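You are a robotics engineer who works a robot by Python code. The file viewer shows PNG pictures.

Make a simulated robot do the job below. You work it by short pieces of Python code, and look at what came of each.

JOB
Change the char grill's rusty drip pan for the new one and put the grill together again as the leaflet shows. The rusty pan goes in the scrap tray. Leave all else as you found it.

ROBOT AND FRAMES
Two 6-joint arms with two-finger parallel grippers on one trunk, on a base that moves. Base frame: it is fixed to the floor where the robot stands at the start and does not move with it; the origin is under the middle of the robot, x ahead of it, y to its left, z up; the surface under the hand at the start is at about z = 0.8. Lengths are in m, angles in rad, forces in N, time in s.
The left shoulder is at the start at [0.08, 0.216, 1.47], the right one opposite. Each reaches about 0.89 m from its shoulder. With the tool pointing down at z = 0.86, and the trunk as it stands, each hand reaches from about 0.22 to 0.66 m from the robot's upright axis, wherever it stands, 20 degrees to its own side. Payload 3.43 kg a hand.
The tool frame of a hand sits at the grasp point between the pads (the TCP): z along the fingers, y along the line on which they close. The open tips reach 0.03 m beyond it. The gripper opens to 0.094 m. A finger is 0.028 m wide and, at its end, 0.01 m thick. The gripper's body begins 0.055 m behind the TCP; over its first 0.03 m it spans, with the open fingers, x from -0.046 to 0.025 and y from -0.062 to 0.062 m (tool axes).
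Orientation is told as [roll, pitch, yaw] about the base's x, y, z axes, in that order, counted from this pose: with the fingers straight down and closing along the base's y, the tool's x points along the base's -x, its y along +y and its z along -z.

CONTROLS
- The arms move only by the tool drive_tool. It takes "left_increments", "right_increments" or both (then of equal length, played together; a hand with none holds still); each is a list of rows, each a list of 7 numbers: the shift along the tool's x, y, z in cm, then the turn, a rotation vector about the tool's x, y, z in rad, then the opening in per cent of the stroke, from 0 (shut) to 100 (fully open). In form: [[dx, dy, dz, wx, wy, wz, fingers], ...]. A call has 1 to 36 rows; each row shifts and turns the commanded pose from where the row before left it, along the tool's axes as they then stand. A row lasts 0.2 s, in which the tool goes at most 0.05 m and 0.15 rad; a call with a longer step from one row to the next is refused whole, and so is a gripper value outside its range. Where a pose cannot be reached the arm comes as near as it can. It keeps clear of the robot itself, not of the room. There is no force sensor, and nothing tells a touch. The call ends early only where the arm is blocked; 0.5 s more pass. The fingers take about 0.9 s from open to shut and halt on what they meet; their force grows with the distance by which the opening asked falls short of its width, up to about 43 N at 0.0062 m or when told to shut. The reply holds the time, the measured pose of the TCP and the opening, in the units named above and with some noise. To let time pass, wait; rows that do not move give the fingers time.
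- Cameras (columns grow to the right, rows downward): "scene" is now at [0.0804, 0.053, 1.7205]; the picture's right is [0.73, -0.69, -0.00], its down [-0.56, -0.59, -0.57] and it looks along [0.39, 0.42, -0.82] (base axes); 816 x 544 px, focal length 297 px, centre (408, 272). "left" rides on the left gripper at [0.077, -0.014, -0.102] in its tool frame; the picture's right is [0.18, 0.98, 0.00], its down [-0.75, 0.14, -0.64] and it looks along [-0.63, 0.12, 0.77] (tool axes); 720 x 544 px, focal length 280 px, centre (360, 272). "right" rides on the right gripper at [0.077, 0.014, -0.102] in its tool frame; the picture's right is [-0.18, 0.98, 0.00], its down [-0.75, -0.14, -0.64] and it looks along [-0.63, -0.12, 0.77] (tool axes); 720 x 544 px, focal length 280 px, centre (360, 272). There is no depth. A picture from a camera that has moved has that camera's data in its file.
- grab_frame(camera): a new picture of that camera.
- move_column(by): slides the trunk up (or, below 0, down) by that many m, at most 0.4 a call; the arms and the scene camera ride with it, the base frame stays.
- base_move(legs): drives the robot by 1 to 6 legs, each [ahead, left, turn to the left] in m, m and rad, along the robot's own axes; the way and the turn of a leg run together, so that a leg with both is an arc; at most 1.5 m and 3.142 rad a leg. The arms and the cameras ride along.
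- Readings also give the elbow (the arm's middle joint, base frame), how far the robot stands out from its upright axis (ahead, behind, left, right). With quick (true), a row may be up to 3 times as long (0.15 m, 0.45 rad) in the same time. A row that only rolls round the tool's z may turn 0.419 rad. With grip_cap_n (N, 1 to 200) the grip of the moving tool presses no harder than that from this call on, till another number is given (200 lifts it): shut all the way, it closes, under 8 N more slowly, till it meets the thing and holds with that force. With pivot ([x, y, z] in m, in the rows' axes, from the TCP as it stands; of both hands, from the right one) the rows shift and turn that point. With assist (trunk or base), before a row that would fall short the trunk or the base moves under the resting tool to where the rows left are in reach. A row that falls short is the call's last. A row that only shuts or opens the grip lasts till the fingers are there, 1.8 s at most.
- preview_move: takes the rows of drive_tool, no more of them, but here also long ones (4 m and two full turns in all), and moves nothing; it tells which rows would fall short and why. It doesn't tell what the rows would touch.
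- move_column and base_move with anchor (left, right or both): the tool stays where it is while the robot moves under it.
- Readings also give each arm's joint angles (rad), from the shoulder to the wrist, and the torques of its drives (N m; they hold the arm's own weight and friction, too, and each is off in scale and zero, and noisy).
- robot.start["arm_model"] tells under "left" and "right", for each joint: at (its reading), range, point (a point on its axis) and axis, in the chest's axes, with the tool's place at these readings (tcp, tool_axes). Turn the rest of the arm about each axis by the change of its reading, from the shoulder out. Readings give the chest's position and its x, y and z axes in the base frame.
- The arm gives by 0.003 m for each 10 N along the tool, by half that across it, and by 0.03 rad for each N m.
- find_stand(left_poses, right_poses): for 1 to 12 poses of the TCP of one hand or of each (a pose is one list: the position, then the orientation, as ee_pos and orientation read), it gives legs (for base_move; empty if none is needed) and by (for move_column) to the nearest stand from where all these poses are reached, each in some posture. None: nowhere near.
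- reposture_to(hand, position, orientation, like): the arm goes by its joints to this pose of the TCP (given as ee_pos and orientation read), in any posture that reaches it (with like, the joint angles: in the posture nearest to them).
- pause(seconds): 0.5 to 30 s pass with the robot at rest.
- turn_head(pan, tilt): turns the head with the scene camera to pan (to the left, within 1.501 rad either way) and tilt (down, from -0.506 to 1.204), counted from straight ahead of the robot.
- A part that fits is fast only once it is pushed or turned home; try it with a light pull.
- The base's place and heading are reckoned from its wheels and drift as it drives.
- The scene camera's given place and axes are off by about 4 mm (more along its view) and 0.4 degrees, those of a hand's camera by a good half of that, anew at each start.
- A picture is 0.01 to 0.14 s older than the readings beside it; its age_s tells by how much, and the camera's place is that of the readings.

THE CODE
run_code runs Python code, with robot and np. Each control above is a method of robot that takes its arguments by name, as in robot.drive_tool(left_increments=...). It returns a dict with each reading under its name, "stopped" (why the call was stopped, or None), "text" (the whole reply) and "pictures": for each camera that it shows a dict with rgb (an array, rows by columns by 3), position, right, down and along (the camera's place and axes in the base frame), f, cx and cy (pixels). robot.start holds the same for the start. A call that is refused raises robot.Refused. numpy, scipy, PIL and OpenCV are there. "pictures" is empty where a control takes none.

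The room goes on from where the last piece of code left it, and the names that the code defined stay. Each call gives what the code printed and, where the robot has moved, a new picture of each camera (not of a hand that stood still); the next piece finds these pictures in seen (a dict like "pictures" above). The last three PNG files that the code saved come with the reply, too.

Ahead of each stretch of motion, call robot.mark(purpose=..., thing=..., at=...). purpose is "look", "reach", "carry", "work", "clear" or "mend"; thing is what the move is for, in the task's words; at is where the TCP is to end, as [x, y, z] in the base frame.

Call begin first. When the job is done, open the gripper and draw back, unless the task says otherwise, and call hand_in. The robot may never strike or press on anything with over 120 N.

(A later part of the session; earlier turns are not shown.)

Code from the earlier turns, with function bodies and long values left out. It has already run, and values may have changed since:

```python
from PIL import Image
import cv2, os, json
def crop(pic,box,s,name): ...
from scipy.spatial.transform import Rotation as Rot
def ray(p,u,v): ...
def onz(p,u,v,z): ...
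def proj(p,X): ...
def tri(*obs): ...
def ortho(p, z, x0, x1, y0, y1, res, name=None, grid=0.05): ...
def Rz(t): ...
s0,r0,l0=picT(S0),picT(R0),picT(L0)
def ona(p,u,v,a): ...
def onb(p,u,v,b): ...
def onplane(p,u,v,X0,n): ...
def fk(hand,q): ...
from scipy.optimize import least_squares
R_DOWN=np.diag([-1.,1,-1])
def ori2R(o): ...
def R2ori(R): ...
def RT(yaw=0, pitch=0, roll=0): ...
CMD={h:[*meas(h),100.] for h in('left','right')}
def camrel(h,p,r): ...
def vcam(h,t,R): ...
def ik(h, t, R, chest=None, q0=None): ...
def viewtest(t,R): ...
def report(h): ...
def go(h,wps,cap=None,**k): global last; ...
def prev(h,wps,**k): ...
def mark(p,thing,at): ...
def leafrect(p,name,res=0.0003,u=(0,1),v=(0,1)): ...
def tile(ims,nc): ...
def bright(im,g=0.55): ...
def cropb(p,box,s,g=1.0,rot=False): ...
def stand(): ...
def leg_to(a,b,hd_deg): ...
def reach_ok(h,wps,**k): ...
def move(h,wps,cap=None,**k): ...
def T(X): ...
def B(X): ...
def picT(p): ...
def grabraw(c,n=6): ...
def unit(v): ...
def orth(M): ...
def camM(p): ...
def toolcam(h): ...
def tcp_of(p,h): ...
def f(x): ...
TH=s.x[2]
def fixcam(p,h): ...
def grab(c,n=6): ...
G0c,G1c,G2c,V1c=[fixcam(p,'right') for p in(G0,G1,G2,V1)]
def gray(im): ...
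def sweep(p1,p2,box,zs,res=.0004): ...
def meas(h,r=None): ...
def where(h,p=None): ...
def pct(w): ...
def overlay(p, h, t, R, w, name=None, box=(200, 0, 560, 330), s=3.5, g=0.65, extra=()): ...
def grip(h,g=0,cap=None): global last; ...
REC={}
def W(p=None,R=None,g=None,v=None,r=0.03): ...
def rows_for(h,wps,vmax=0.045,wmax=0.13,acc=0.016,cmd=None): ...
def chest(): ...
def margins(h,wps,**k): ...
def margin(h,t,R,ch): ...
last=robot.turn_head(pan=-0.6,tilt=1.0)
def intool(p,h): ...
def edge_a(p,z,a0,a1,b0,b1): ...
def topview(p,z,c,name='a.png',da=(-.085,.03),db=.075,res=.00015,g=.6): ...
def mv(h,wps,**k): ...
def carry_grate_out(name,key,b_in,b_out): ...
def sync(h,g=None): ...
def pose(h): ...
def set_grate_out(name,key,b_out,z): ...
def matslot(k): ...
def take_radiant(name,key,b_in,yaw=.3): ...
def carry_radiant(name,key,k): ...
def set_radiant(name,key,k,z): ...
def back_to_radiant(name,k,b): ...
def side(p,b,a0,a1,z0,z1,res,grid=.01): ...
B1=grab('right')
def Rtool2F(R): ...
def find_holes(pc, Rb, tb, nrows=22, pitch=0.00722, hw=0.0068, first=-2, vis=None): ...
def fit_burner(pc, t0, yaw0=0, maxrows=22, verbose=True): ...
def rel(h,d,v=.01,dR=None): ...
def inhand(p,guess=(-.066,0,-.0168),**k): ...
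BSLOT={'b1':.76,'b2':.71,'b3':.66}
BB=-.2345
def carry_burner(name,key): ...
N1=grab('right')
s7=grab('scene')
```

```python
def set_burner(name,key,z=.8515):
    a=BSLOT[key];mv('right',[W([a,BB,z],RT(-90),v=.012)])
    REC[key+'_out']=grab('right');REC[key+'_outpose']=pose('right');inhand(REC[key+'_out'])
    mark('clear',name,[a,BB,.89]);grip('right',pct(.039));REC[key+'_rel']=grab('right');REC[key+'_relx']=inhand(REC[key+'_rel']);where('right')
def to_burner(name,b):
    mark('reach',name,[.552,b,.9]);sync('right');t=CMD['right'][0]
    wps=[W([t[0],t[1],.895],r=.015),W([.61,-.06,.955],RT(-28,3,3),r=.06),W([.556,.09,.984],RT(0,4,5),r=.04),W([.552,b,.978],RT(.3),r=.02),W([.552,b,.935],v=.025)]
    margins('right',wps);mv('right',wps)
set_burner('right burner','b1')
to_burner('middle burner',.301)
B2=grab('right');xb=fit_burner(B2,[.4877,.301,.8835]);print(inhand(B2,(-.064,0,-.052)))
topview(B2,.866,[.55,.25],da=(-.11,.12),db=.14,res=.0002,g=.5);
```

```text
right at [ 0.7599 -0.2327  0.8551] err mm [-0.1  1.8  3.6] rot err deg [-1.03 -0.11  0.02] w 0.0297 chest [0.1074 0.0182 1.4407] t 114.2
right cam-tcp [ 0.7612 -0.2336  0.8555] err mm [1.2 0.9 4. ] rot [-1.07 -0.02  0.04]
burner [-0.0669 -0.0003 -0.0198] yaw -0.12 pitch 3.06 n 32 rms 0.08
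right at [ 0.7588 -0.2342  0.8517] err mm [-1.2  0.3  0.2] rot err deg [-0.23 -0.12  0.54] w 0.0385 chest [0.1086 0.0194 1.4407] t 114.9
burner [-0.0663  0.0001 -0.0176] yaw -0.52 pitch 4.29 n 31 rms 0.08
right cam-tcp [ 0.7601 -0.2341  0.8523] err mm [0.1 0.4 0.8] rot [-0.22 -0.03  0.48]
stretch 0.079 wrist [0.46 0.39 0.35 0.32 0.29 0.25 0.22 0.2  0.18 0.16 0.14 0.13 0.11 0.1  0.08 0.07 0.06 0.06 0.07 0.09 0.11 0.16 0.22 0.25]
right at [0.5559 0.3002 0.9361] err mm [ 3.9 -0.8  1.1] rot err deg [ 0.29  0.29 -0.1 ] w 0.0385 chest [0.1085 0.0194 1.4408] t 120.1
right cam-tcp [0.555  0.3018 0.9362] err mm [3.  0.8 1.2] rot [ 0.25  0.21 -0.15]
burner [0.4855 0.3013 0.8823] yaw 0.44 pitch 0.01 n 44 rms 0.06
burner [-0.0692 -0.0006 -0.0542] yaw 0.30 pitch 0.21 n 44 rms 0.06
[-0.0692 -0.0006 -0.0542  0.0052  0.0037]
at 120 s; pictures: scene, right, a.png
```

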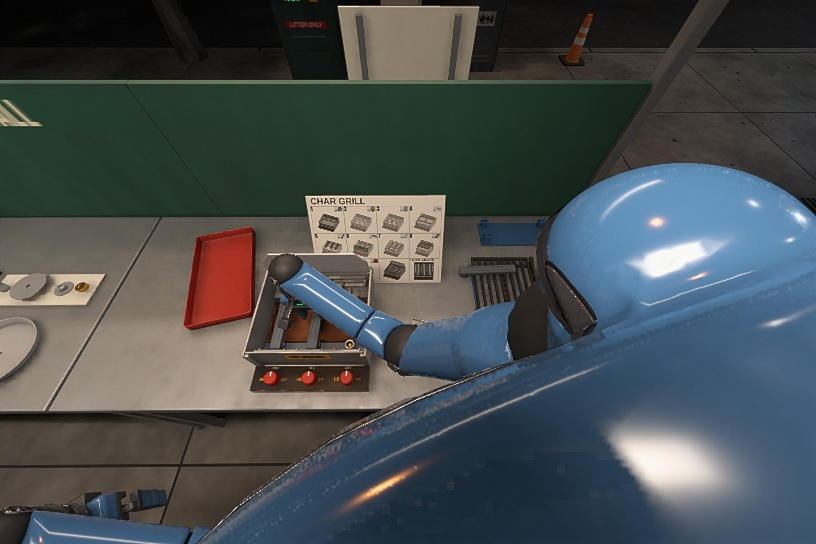

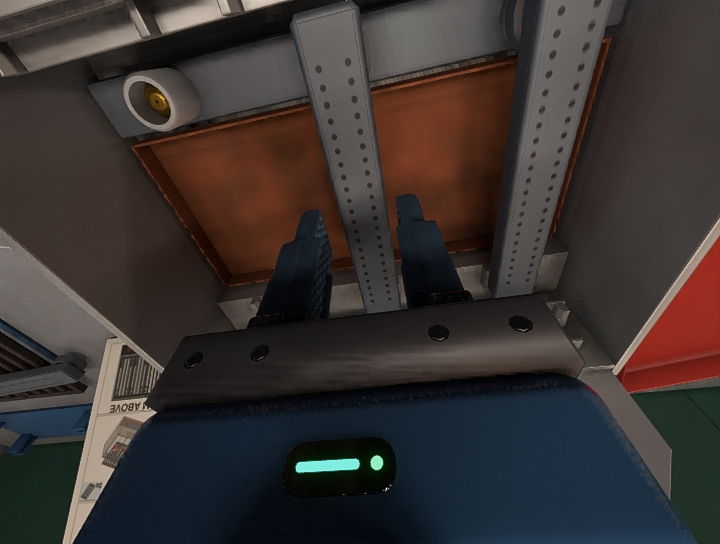

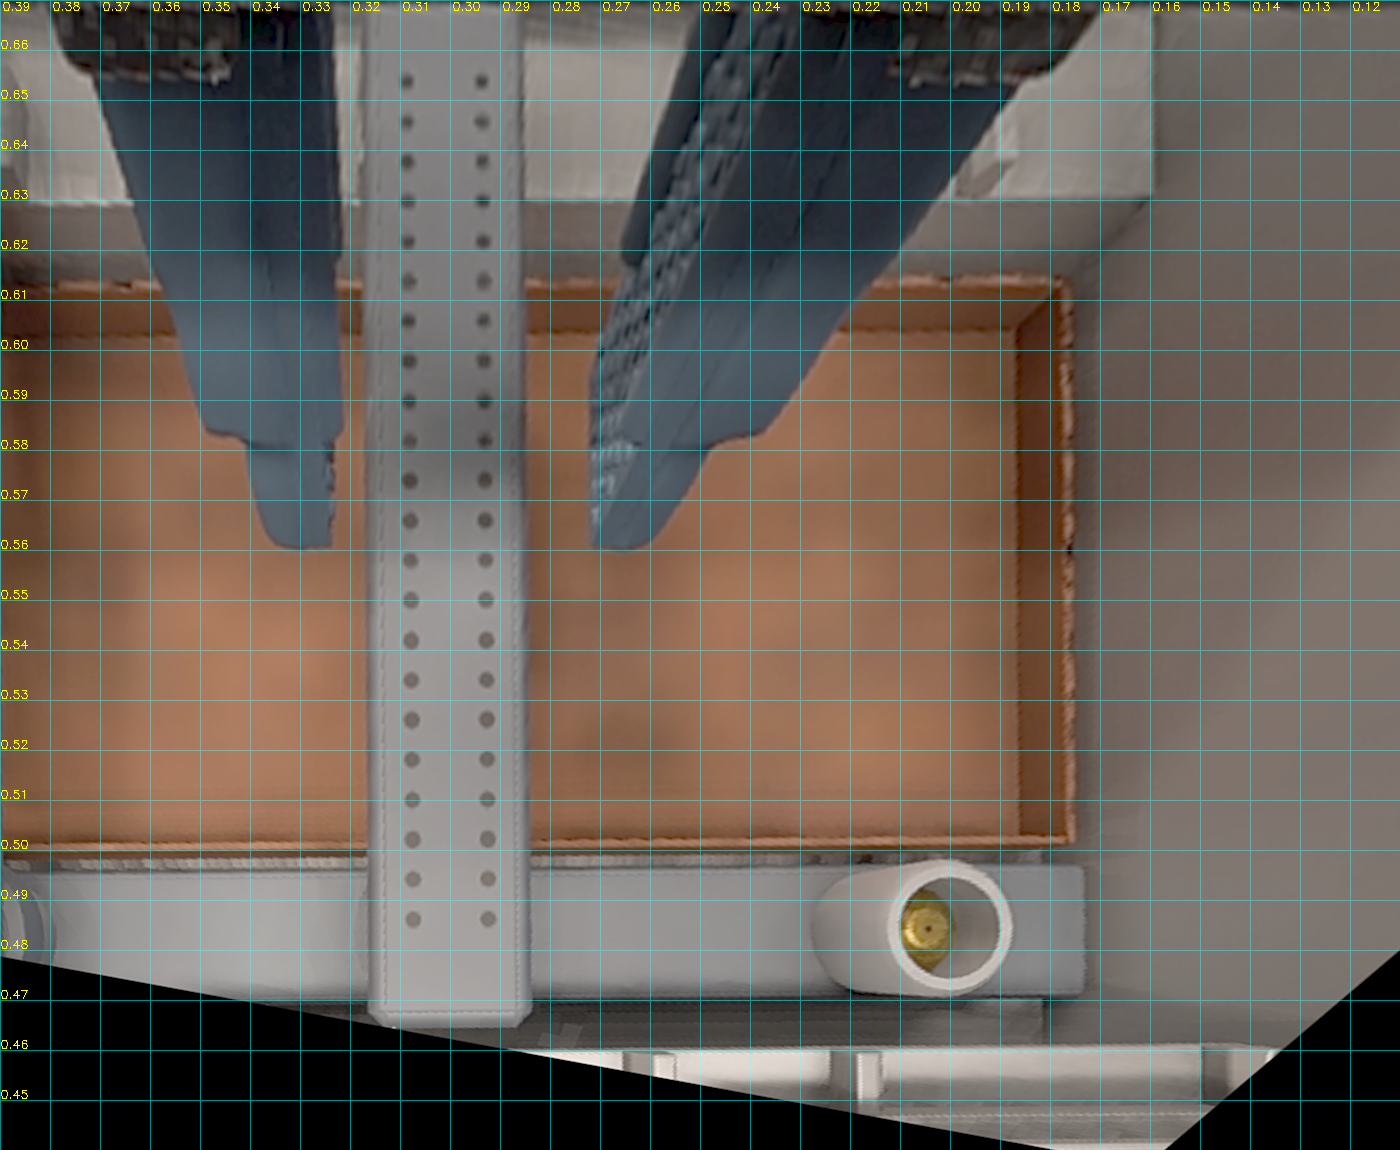

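```python
s8=grab('scene')
pr=REC['b1_rel'];xr=fit_burner(pr,[.76,-.168,.8345],-90)
Image.fromarray(tile([cropb(B2,(0,320,130,420),5.5,.45),cropb(s8,(450,240,550,320),7,.6),cropb(pr,(200,0,480,330),2,.55),cropb(B1,(570,220,700,320),5.5,.45)],2)).save('a.png')
Image.fromarray(tile([cropb(REC['b1_in'],(590,250,720,350),7,.45),cropb(s7,(330,280,375,310),20,.7)],1)).save('b.png')
```

```text
burner [ 0.7596 -0.1678  0.8344] yaw -90.04 pitch 4.51 n 31 rms 0.09
at 120 s; pictures: a.png, b.png
```

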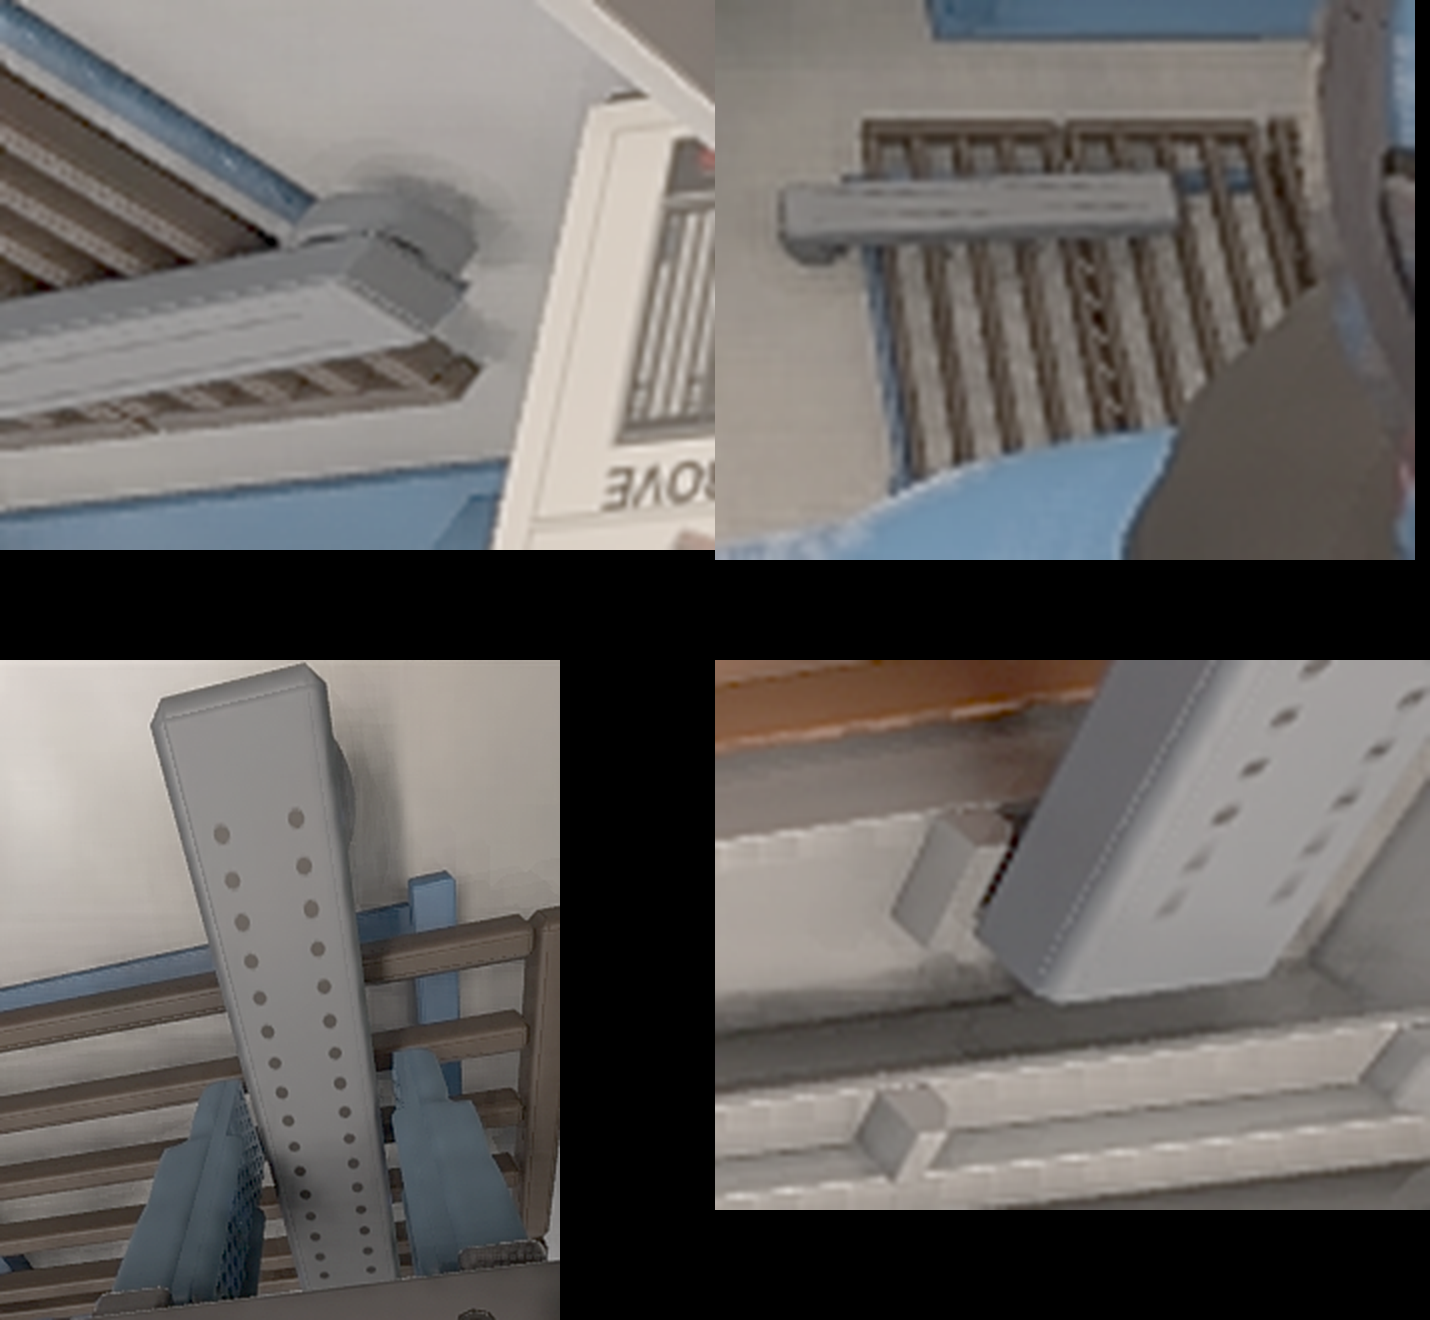

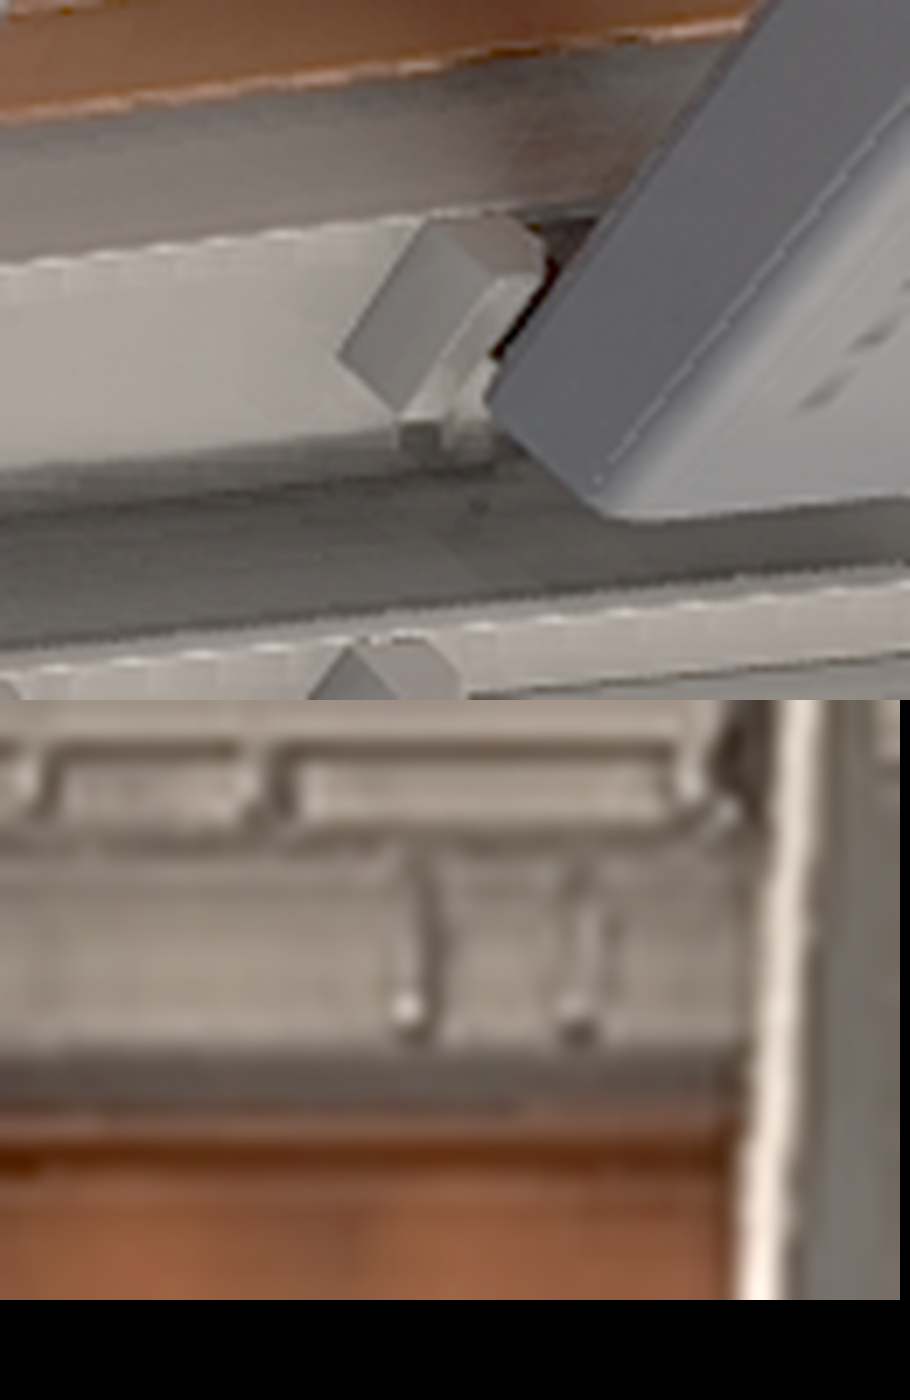

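```python
def RB(x): return Rz(x[3])@Rot.from_euler('y',-x[4]).as_matrix()
def hand_for(Pb,Rb,xin):
    # hand pose that puts the burner (Pb,Rb) at in-hand pose xin
    F=Rb@RB(xin).T;return Pb-F@xin[:3],F@R_DOWN
def burner_world(h,xin):
    t,R=CMD[h][:2];F=Rtool2F(R);return t+F@xin[:3],F@RB(xin)
XIN=np.array([-.0655,-.0003,-.0165,0,0])
def take_burner(name,key,pic,guess):
    xin=inhand(pic,guess);sync('right');Pb,Rb=burner_world('right',xin);t,R=hand_for(Pb,Rb,XIN)
    F=Rtool2F(R);yaw=np.degrees(np.arctan2(F[1,0],F[0,0]));pit=np.degrees(np.arcsin(F[2,0]))
    move('right',[W(t,RT(yaw,pit),v=.018)])
    REC[key+'_pre']=grab('right');x=inhand(REC[key+'_pre']);return x
def lift_burner(name,key):
    grip('right',0);REC[key+'_in']=grab('right');REC[key+'_pose']=pose('right');REC[key+'_x']=inhand(REC[key+'_in'])
    mark('carry',name,[BSLOT[key],BB,.857])
    rel('right',[0,0,.02],v=.007)
    REC[key+'_up']=grab('right');x=inhand(REC[key+'_up']);assert abs(x[4])<.01 and abs(x[2]-REC[key+'_x'][2])<.001
    return x
def slotpose(key,xin): return hand_for(np.array([BSLOT[key],-.168,.8342]),RB([0,0,0,-np.pi/2,np.radians(4.45)]),xin)
def carry_burner(name,key,xin):
    sync('right');t=CMD['right'][0];ts,Rs=slotpose(key,xin)
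    wps=[W([t[0],t[1],.965],r=.01,v=.03),W([t[0]+.001,t[1]-.004,.996],RT(0,0,9 if t[1]<.25 else 4),r=.012,v=.03),W([.558,.09,.999],RT(0,0,13),r=.03),W([.60,-.06,.955],RT(-28,2,3),r=.06),W(ts+[0,0,.04],Rs,r=.02),W(ts+[0,0,.016],v=.02)]
    margins('right',wps);mv('right',wps)
def set_burner(name,key,xin):
    ts,Rs=slotpose(key,xin);mv('right',[W(ts,Rs,v=.01)])
    REC[key+'_out']=grab('right');REC[key+'_outpose']=pose('right');inhand(REC[key+'_out'])
    mark('clear',name,ts+[0,0,.04]);grip('right',pct(.038));REC[key+'_rel']=grab('right');REC[key+'_relx']=inhand(REC[key+'_rel']);where('right')
x=take_burner('middle burner','b2',B2,(-.069,0,-.054))
assert abs(x[1]+.066*x[3])<.0014
x=lift_burner('middle burner','b2')
carry_burner('middle burner','b2',x)
N2=grab('right');xN=inhand(N2);fit_burner(N2,[.76,-.168,.8345],-90);fit_burner(N2,[.71,-.168,.85],-90)
```

```text
burner [-0.0692 -0.0006 -0.0542] yaw 0.30 pitch 0.21 n 44 rms 0.06
right at [0.5507 0.3027 0.9015] err mm [-0.8  1.4  2.8] rot err deg [-0.06 -0.21 -0.44] w 0.0385 chest [0.1084 0.0195 1.4408] t 121.1
burner [-0.0659 -0.003  -0.0182] yaw 0.29 pitch -0.22 n 33 rms 0.07
Traceback (most recent call last):
  File "code50", line 30, in <module>
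    assert abs(x[1]+.066*x[3])<.0014
           ^^^^^^^^^^^^^^^^^^^^^^^^^
AssertionError
at 121 s; pictures: scene, right
```

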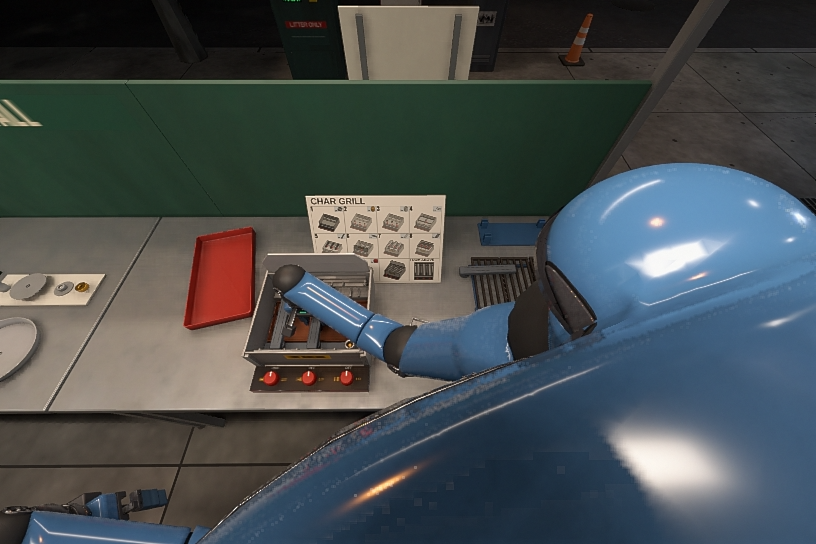

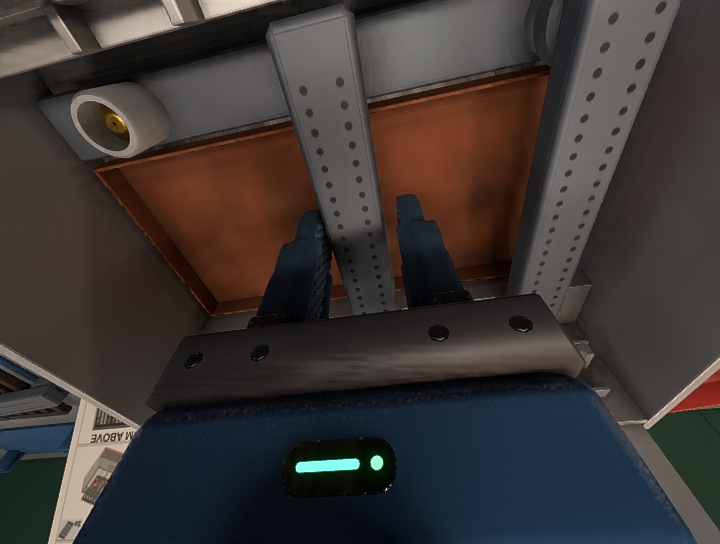

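```python
LOG=[]
_drive=robot.drive_tool
def drive(h,rows,**kw):
    global last
    q0=last[h+'_joint angles'];m0=meas(h);ch=chest()
    last=robot.drive_tool(**{h+'_increments':rows},**kw)
    LOG.append(dict(h=h,rows=rows,q0=q0,q1=last[h+'_joint angles'],m0=m0,m1=meas(h),ch=ch,tq=last[h+'_joint torques'],t=last['time_s']))
    return last
def go(h,wps,cap=None,**k):
    rows,end,_=rows_for(h,wps,**k)
    for i in range(0,len(rows),36):
        drive(h,rows[i:i+36],**({'grip_cap_n':cap} if cap else {}))
        if last['stopped']:
            print('STOPPED',last['text']);CMD[h]=[*meas(h),end[2]];return False
    CMD[h]=end;report(h);return True
def grip(h,g=0,cap=None):
    drive(h,[[0,0,0,0,0,0,float(g)]],**({'grip_cap_n':cap} if cap else {}));CMD[h][2]=float(g);report(h)
x=take_burner('middle burner','b2',REC['b2_pre'],(-.066,-.003,-.018))
assert abs(x[1]+.066*x[3])<.0016
x=lift_burner('middle burner','b2')
carry_burner('middle burner','b2',x)
N2=grab('right');xN=inhand(N2);fit_burner(N2,[.76,-.168,.8345],-90);fit_burner(N2,[.71,-.168,.85],-90)
```

```text
burner [-0.0659 -0.003  -0.0182] yaw 0.29 pitch -0.23 n 33 rms 0.07
right at [0.5515 0.3004 0.8973] err mm [ 1.1 -0.7 -2. ] rot err deg [-0.06 -0.19  0.31] w 0.0385 chest [0.1083 0.0193 1.4408] t 121.7
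burner [-0.0655  0.0002 -0.0152] yaw -0.20 pitch -0.20 n 32 rms 0.06
right at [0.552  0.3004 0.8993] err mm [ 1.6 -0.6  0. ] rot err deg [0.05 0.27 0.36] w 0.0295 chest [0.1084 0.0195 1.4408] t 122.4
burner [-0.066  -0.0003 -0.0158] yaw -0.20 pitch 0.32 n 32 rms 0.08
right at [0.5506 0.2993 0.916 ] err mm [-1.9 -1.1 -2.4] rot err deg [-0.03  0.05  0.08] w 0.0295 chest [0.109  0.0198 1.4407] t 123.6
burner [-0.066  -0.0003 -0.0158] yaw -0.20 pitch 0.33 n 32 rms 0.07
stretch 0.109 wrist [0.26 0.19 0.14 0.11 0.09 0.08 0.06 0.06 0.06 0.06 0.06 0.07 0.09 0.11 0.13 0.15 0.17 0.19 0.21 0.24 0.26 0.29 0.31 0.36 0.39]
right at [ 0.7119 -0.2346  0.8741] err mm [ 1.4 -2.   3.4] rot err deg [ 0.17 -0.24  0.07] w 0.0295 chest [0.1091 0.0191 1.4407] t 129.2
right cam-tcp [ 0.7127 -0.2348  0.8736] err mm [ 2.2 -2.2  2.9] rot [ 0.14 -0.18  0.02]
burner [-0.0659 -0.0003 -0.0157] yaw -0.18 pitch 0.27 n 32 rms 0.07
burner [ 0.7592 -0.1675  0.8345] yaw -89.90 pitch 4.38 n 35 rms 0.14
burner [ 0.7123 -0.1701  0.8534] yaw -89.98 pitch 4.24 n 32 rms 0.08
at 129 s; pictures: scene, right
```

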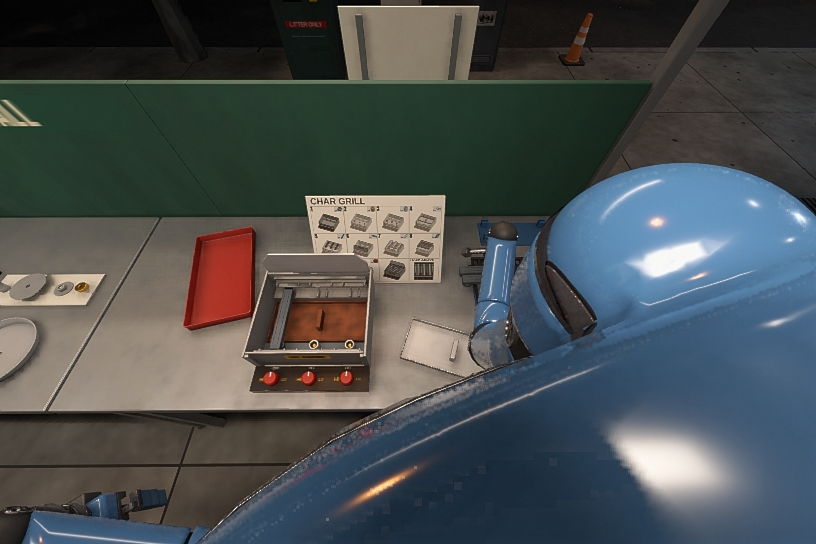

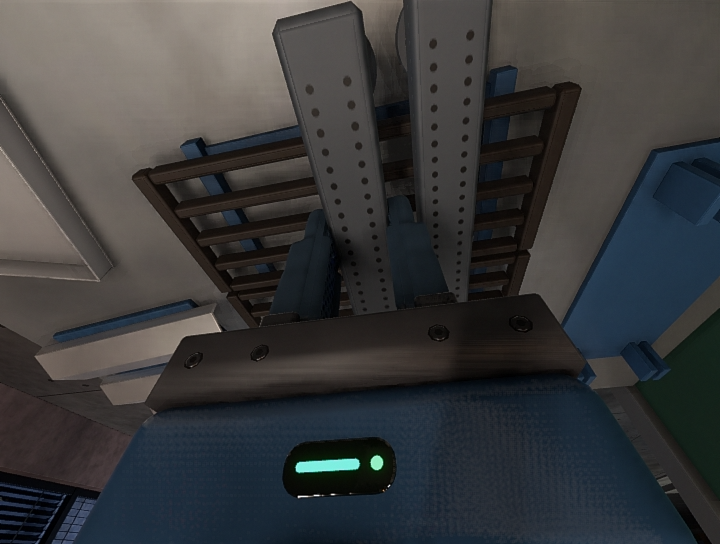

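```python
BSLOT['b2']=.709;BSLOT['b3']=.659
set_burner('middle burner','b2',xN)
to_burner('left burner',.402)
B3=grab('right');xb=fit_burner(B3,[.4877,.402,.8835]);print(inhand(B3,(-.064,0,-.052)))
def analyse(h,i0=0):
    L=[l for l in LOG[i0:] if l['h']==h];t,R=L[0]['m0'];out=[]
    for l in L:
        for r in l['rows']:
            t=t+R@np.array(r[:3])/100;R=R@Rot.from_rotvec(r[3:6]).as_matrix()
        out.append((t,R,l))
        print(len(l['rows']),t,((l['m1'][0]-t)*1000).round(1),np.degrees(Rot.from_matrix(l['m1'][1]@R.T).as_rotvec()).round(2))
    return out
_=analyse('right')
```

```text
right at [ 0.7097 -0.2301  0.8545] err mm [ 0.2  2.5 -0.2] rot err deg [-0.28 -0.19  0.19] w 0.0295 chest [0.1091 0.0191 1.4408] t 130.3
right cam-tcp [ 0.709  -0.2312  0.8547] err mm [-0.4  1.4 -0. ] rot [-0.31 -0.19 -0.02]
burner [-0.0659 -0.0003 -0.0157] yaw -0.18 pitch 0.28 n 32 rms 0.07
right at [ 0.7102 -0.23    0.8542] err mm [ 0.7  2.6 -0.5] rot err deg [-0.17 -0.13  0.07] w 0.0376 chest [0.1086 0.0193 1.4408] t 131.0
burner [-0.0658 -0.0006 -0.0154] yaw -0.17 pitch 0.14 n 32 rms 0.06
right cam-tcp [ 0.7095 -0.231   0.8544] err mm [ 0.1  1.7 -0.3] rot [-0.23 -0.15  0.01]
stretch 0.034 wrist [0.4  0.34 0.31 0.29 0.27 0.24 0.22 0.2  0.18 0.16 0.14 0.13 0.11 0.1  0.08 0.07 0.07 0.08 0.09 0.13 0.17 0.23 0.28 0.35 0.42 0.46]
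right at [0.5497 0.4027 0.9349] err mm [-2.3  0.7 -0.1] rot err deg [0.06 0.23 0.19] w 0.0376 chest [0.1084 0.0195 1.4408] t 136.7
right cam-tcp [0.5506 0.402  0.9333] err mm [-1.4 -0.  -1.7] rot [0.04 0.1  0.13]
burner [0.4853 0.4023 0.8811] yaw 0.49 pitch 0.04 n 43 rms 0.06
burner [-0.0652  0.0008 -0.0522] yaw 0.06 pitch 0.15 n 43 rms 0.06
[-0.0652  0.0008 -0.0522  0.001   0.0026]
1 [0.5504 0.3003 0.8996] [ 1.1  0.1 -2.3] [-0.01 -0.17  0.34]
1 [0.5504 0.3003 0.8996] [ 1.6  0.1 -0.3] [0.1  0.29 0.4 ]
3 [0.5503 0.3003 0.9196] [ 0.3 -1.  -3.6] [0.1  0.29 0.4 ]
25 [ 0.7074 -0.2332  0.8753] [ 4.6 -1.4 -1.2] [0.24 0.04 0.37]
3 [ 0.7046 -0.2312  0.8561] [ 5.1  1.1 -1.6] [-0.06 -0.12  0.54]
1 [ 0.7046 -0.2312  0.8561] [ 5.6  1.2 -1.9] [ 0.05 -0.06  0.42]
26 [0.5511 0.4024 0.9367] [-1.3  0.4 -1.8] [0.08 0.16 0.58]
at 137 s; pictures: scene, right
```

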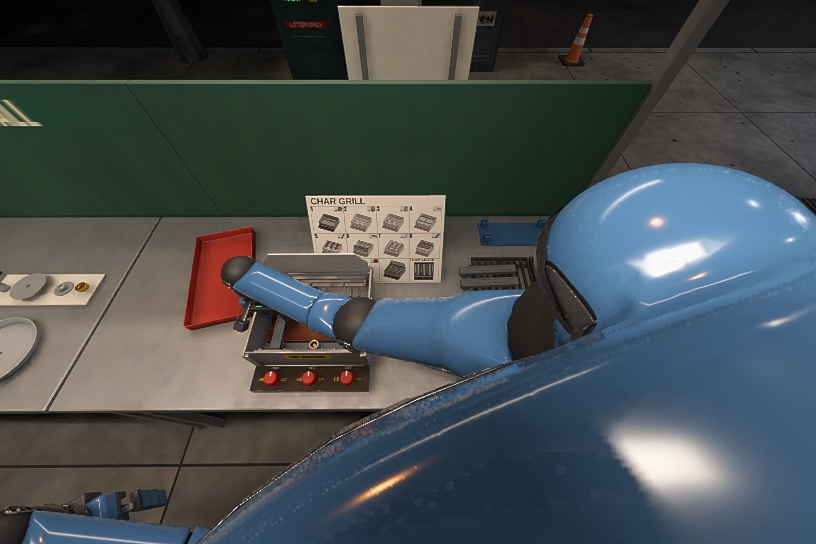

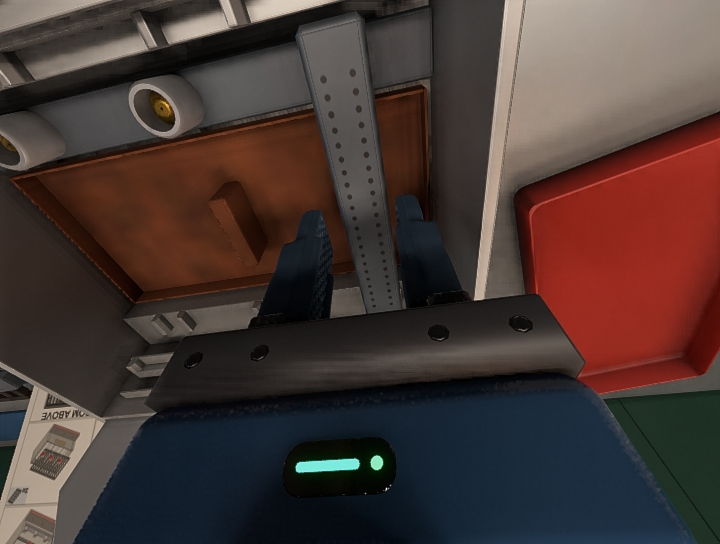

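```python
LOG0={'right':0,'left':0}
def cmd_est(h,n=12):
    L=[l for l in LOG[LOG0[h]:] if l['h']==h][-n:]
    if not L: return None
    t,R=L[0]['m0'];P_=[(t,R,L[0]['m0'],1.)]
    for l in L:
        for r in l['rows']:
            t=t+R@np.array(r[:3])/100;R=R@Rot.from_rotvec(r[3:6]).as_matrix()
        P_.append((t,R,l['m1'],l.get('wt',1.)))
    w=np.array([p[3] for p in P_])*0.9**np.arange(len(P_))[::-1]
    def f(x):
        D=Rot.from_rotvec(x[3:]).as_matrix()
        return np.concatenate([np.sqrt(wi)*np.r_[(D@(p[0]-t)+t+x[:3]-p[2][0])/.001,Rot.from_matrix(D@p[1]@p[2][1].T).as_rotvec()/.0025] for p,wi in zip(P_,w)])
    x=least_squares(f,np.zeros(6),loss='soft_l1',f_scale=1.,x_scale=.001).x
    return t+x[:3],Rot.from_rotvec(x[3:]).as_matrix()@R
def sync(h,g=None):
    e=cmd_est(h) or pose(h);CMD[h]=[e[0],e[1],CMD[h][2] if g is None else g]
def burner_world(h,xin):
    t,R=pose(h);F=Rtool2F(R);return t+F@xin[:3],F@RB(xin)
print(cmd_est('right')[0],pose('right')[0])
x=take_burner('left burner','b3',B3,(-.065,0,-.052))
assert abs(x[1]+.066*x[3])<.0016
x=lift_burner('left burner','b3')
carry_burner('left burner','b3',x)
N3=grab('right');xN=inhand(N3);fit_burner(N3,[.709,-.168,.8345],-90);fit_burner(N3,[.659,-.168,.85],-90)
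```

```text
[0.551  0.4021 0.9354] [0.5502 0.4023 0.9341]
burner [-0.0652  0.0008 -0.0522] yaw 0.06 pitch 0.15 n 43 rms 0.06
right at [0.5488 0.4012 0.897 ] err mm [-1.5 -2.4 -1.5] rot err deg [ 0.06  0.21 -0.03] w 0.0376 chest [0.1084 0.0195 1.4408] t 137.7
burner [-0.0643 -0.0002 -0.0158] yaw 0.05 pitch 0.20 n 32 rms 0.07
right at [0.5487 0.4036 0.8986] err mm [-1.6  0.   0.1] rot err deg [-0.06  0.21 -0.03] w 0.0298 chest [0.1085 0.0196 1.4408] t 138.4
burner [-0.0642 -0.0005 -0.0156] yaw 0.00 pitch 0.20 n 32 rms 0.07
right at [0.5497 0.4019 0.9182] err mm [-0.1 -1.4 -0.2] rot err deg [-0.04  0.19 -0.05] w 0.0298 chest [0.1087 0.0198 1.4407] t 139.4
burner [-0.0642 -0.0005 -0.0156] yaw 0.00 pitch 0.20 n 32 rms 0.07
stretch 0.032 wrist [0.47 0.38 0.32 0.27 0.24 0.19 0.14 0.11 0.09 0.07 0.06 0.06 0.06 0.07 0.09 0.11 0.13 0.15 0.17 0.19 0.2  0.22 0.24 0.26 0.28 0.32 0.36]
right at [ 0.6603 -0.2281  0.8701] err mm [ 0.8  2.8 -0.4] rot err deg [-0.28  0.06  0.07] w 0.0298 chest [0.1089 0.0191 1.4408] t 145.3
right cam-tcp [ 0.6591 -0.2305  0.8705] err mm [-0.4  0.3 -0. ] rot [-0.22 -0.   -0.  ]
burner [-0.0642 -0.0005 -0.0156] yaw 0.00 pitch 0.17 n 32 rms 0.07
burner [ 0.7089 -0.1677  0.8345] yaw -89.97 pitch 4.45 n 36 rms 0.13
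burner [ 0.6586 -0.1678  0.85  ] yaw -90.00 pitch 4.63 n 32 rms 0.09
at 145 s; pictures: scene, right
```

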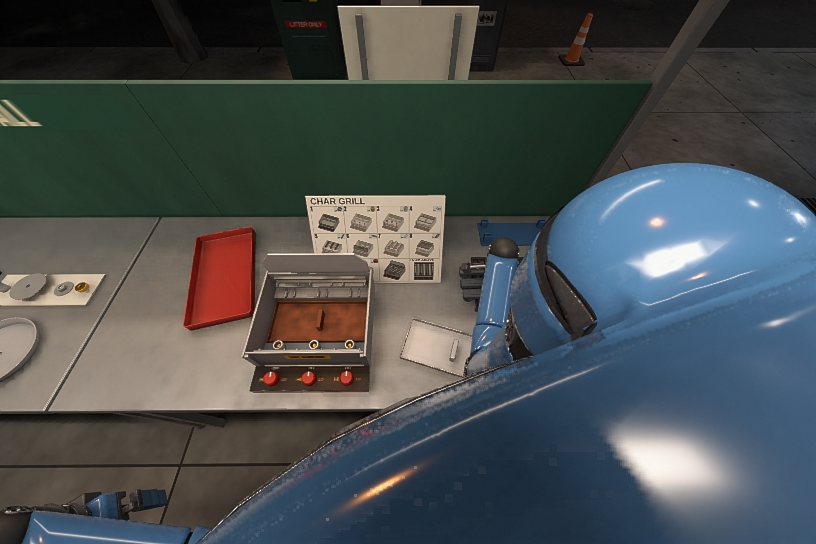

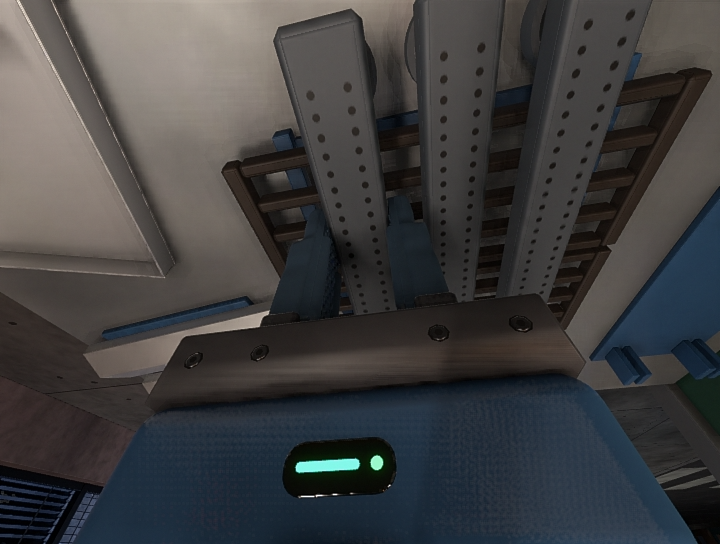

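```python
set_burner('left burner','b3',xN)
s9=grab('scene')
# new pan: rim height by plane sweep, then top views
R0c=fixcam(r0,'right')
Image.fromarray(np.vstack([bright(ortho(p,.818,.36,.63,-.30,.09,.00035,None,.02),.7) for p in(R0c,G2c)])).save('a.png')
Image.fromarray(np.vstack([bright(ortho(p,.825,.47,.67,.13,.47,.00028,None,.01),.6) for p in(B2,B3)])).save('b.png')
```

```text
right at [ 0.6594 -0.2301  0.8553] err mm [-0.1  0.7  0.8] rot err deg [-0.14  0.06  0.19] w 0.0298 chest [0.1089 0.019  1.4408] t 146.0
right cam-tcp [ 0.6593 -0.2312  0.8542] err mm [-0.2 -0.3 -0.4] rot [-0.11  0.01  0.04]
burner [-0.0642 -0.0005 -0.0156] yaw -0.01 pitch 0.17 n 32 rms 0.07
right at [ 0.6579 -0.2294  0.8539] err mm [-1.6  1.4 -0.6] rot err deg [-0.14  0.06  0.19] w 0.0374 chest [0.1082 0.0193 1.4408] t 146.9
burner [-0.064   0.0004 -0.0153] yaw -0.02 pitch 0.07 n 32 rms 0.06
right cam-tcp [ 0.6597 -0.2293  0.8542] err mm [ 0.2  1.5 -0.3] rot [-0.14 -0.04  0.13]
at 147 s; pictures: scene, right, a.png, b.png
```

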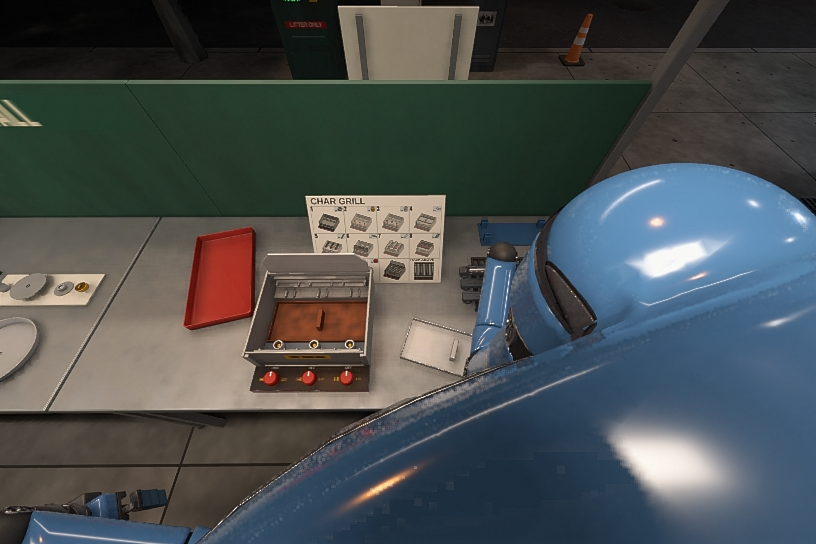

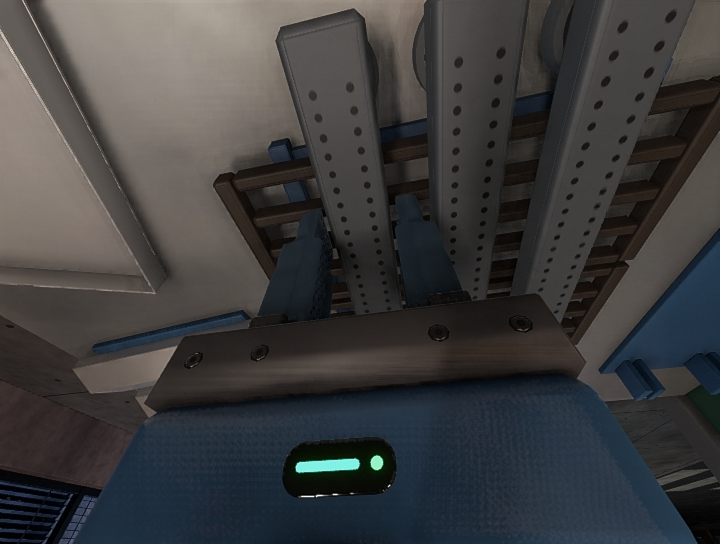

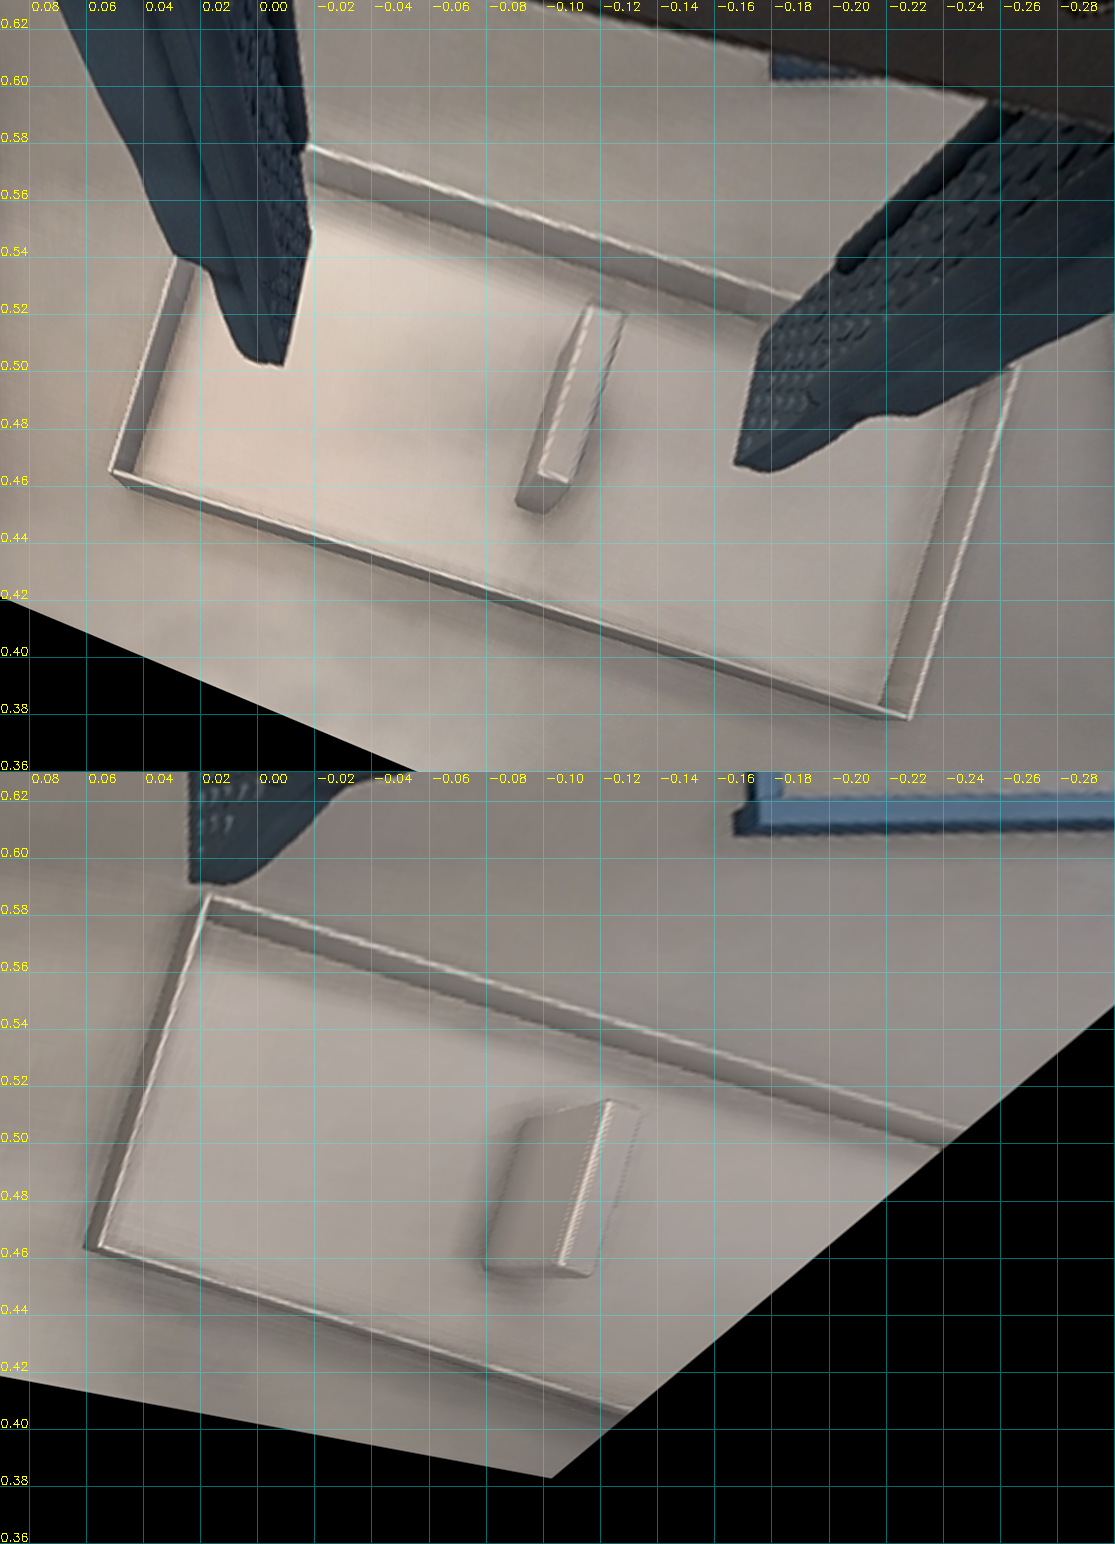

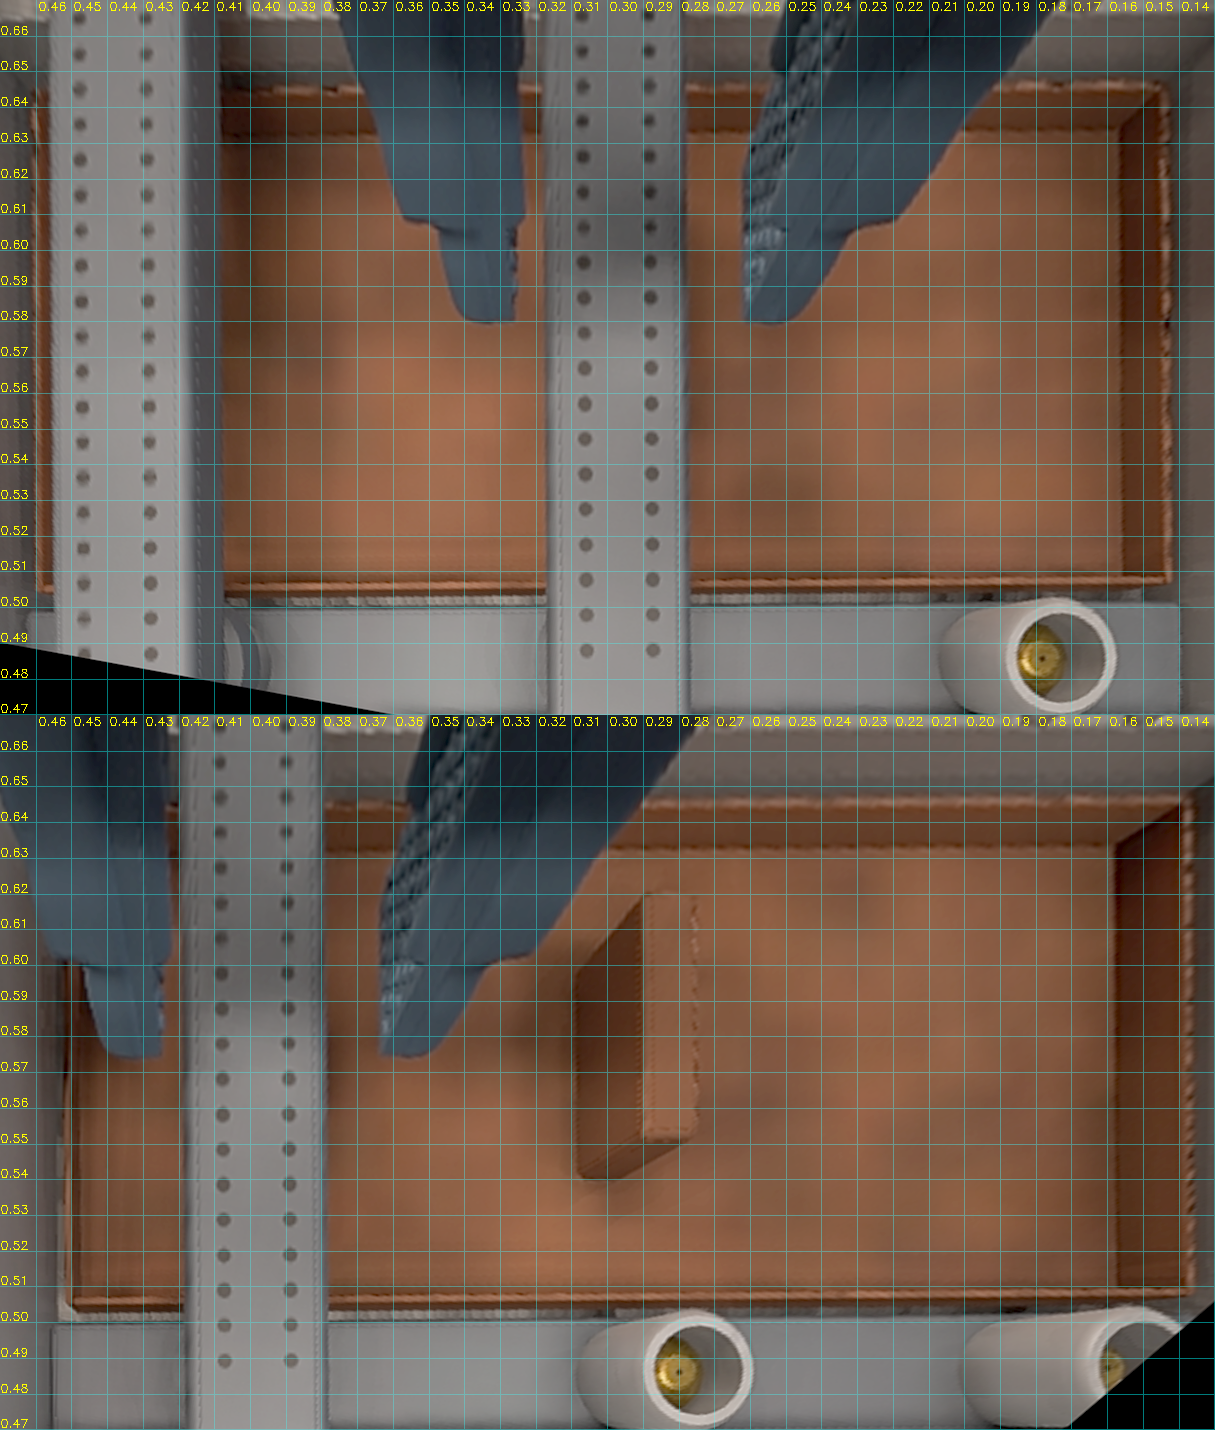

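```python
sync('right');t=CMD['right'][0]
NP=np.array([.4835,-.1075])
def pv(h,wps,**k):
    rows,end,poses=rows_for(h,wps,**k);margins(h,wps,**k)
    r=robot.preview_move(**{h+'_increments':rows[:36]});print(len(rows),r['text'][:330])
    return poses
ps=pv('right',[W([t[0],t[1],.895],r=.015),W([*NP,.885],RT(-17),r=.02),W([*NP,.842],v=.02)])
for z in(.842,.885,.93): print(ik('right',[*NP,z],RT(-17))[0],ik('right',[*NP,z],RT(-17))[2][3])
print(ik('right',[.54,-.03,.96],RT(1,2,4))[0],ik('right',[.53,-.08,.95],RT(1,2,4))[0])
print(robot.find_stand(right_poses=[[*map(float,B([*NP,.842])),0,0,float(TH+np.radians(-17))]])['text'])
sync('left');print(CMD['left'],last['left_joint angles'])
ps=pv('left',[W([.33,.55,1.0],RT(15),r=.08),W([.57,.301,1.0],RT(0.4),r=.03),W([.57,.301,.863])])
```

```text
stretch 0.157 wrist [0.37 0.31 0.28 0.28 0.28 0.28 0.28 0.29 0.3  0.31 0.32 0.34 0.35 0.39 0.45 0.49]
16 right hand would fall short: row 9, 10, 11, 12, 13, 14, 15, 16 (row 9: the arm would meet the robot's body; short by 0.011 m and 0.07 rad; no clear posture reaches the last pose from here; it does with the base -0.071 m ahead and 0.071 to the left; it does with the tool turned by [-0.262, 0.035, 0.0] rad about the base axes; wit
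[ 0.5579 -0.458   0.      1.9793 -0.     -1.5216  0.3343] [ 0.1683 -0.1193  1.0995]
[ 0.5578 -0.4701  0.      2.1218 -0.     -1.6519  0.3343] [ 0.1642 -0.1194  1.1011]
[ 0.5578 -0.4652  0.      2.2598 -0.     -1.7949  0.3343] [ 0.1659 -0.1194  1.1005]
[ 0.3085 -0.2698  0.      2.2174  0.0612 -1.8951  0.2893] [ 0.5071 -0.3336  0.      2.2342  0.0701 -1.8604  0.091 ]
legs: [[0.0, -0.075, 0.0]]
by: 0.0
[array([0.1089, 0.564 , 0.9739]), array([[-0.8266, -0.5628,  0.0031],
       [-0.5628,  0.8266,  0.0036],
       [-0.0046,  0.0012, -1.    ]]), 100.0] [0.805, -0.037, 0.0, 2.044, 0.002, -2.004, -0.803]
stretch 0.044 wrist [-0.   -0.01 -0.02 -0.03 -0.04 -0.04 -0.03 -0.03 -0.02 -0.01  0.01  0.03  0.06  0.09  0.14  0.21  0.3   0.42  0.51  0.56]
20 left hand would fall short: row 3, 5 (row 3: joint 5 at its end (1 is at the shoulder); short by 0.02 m and 0.035 rad; another posture of the arm reaches the last pose; with assist the robot looks for a place from which the rows are in reach)
at 147 s; pictures: scene
```

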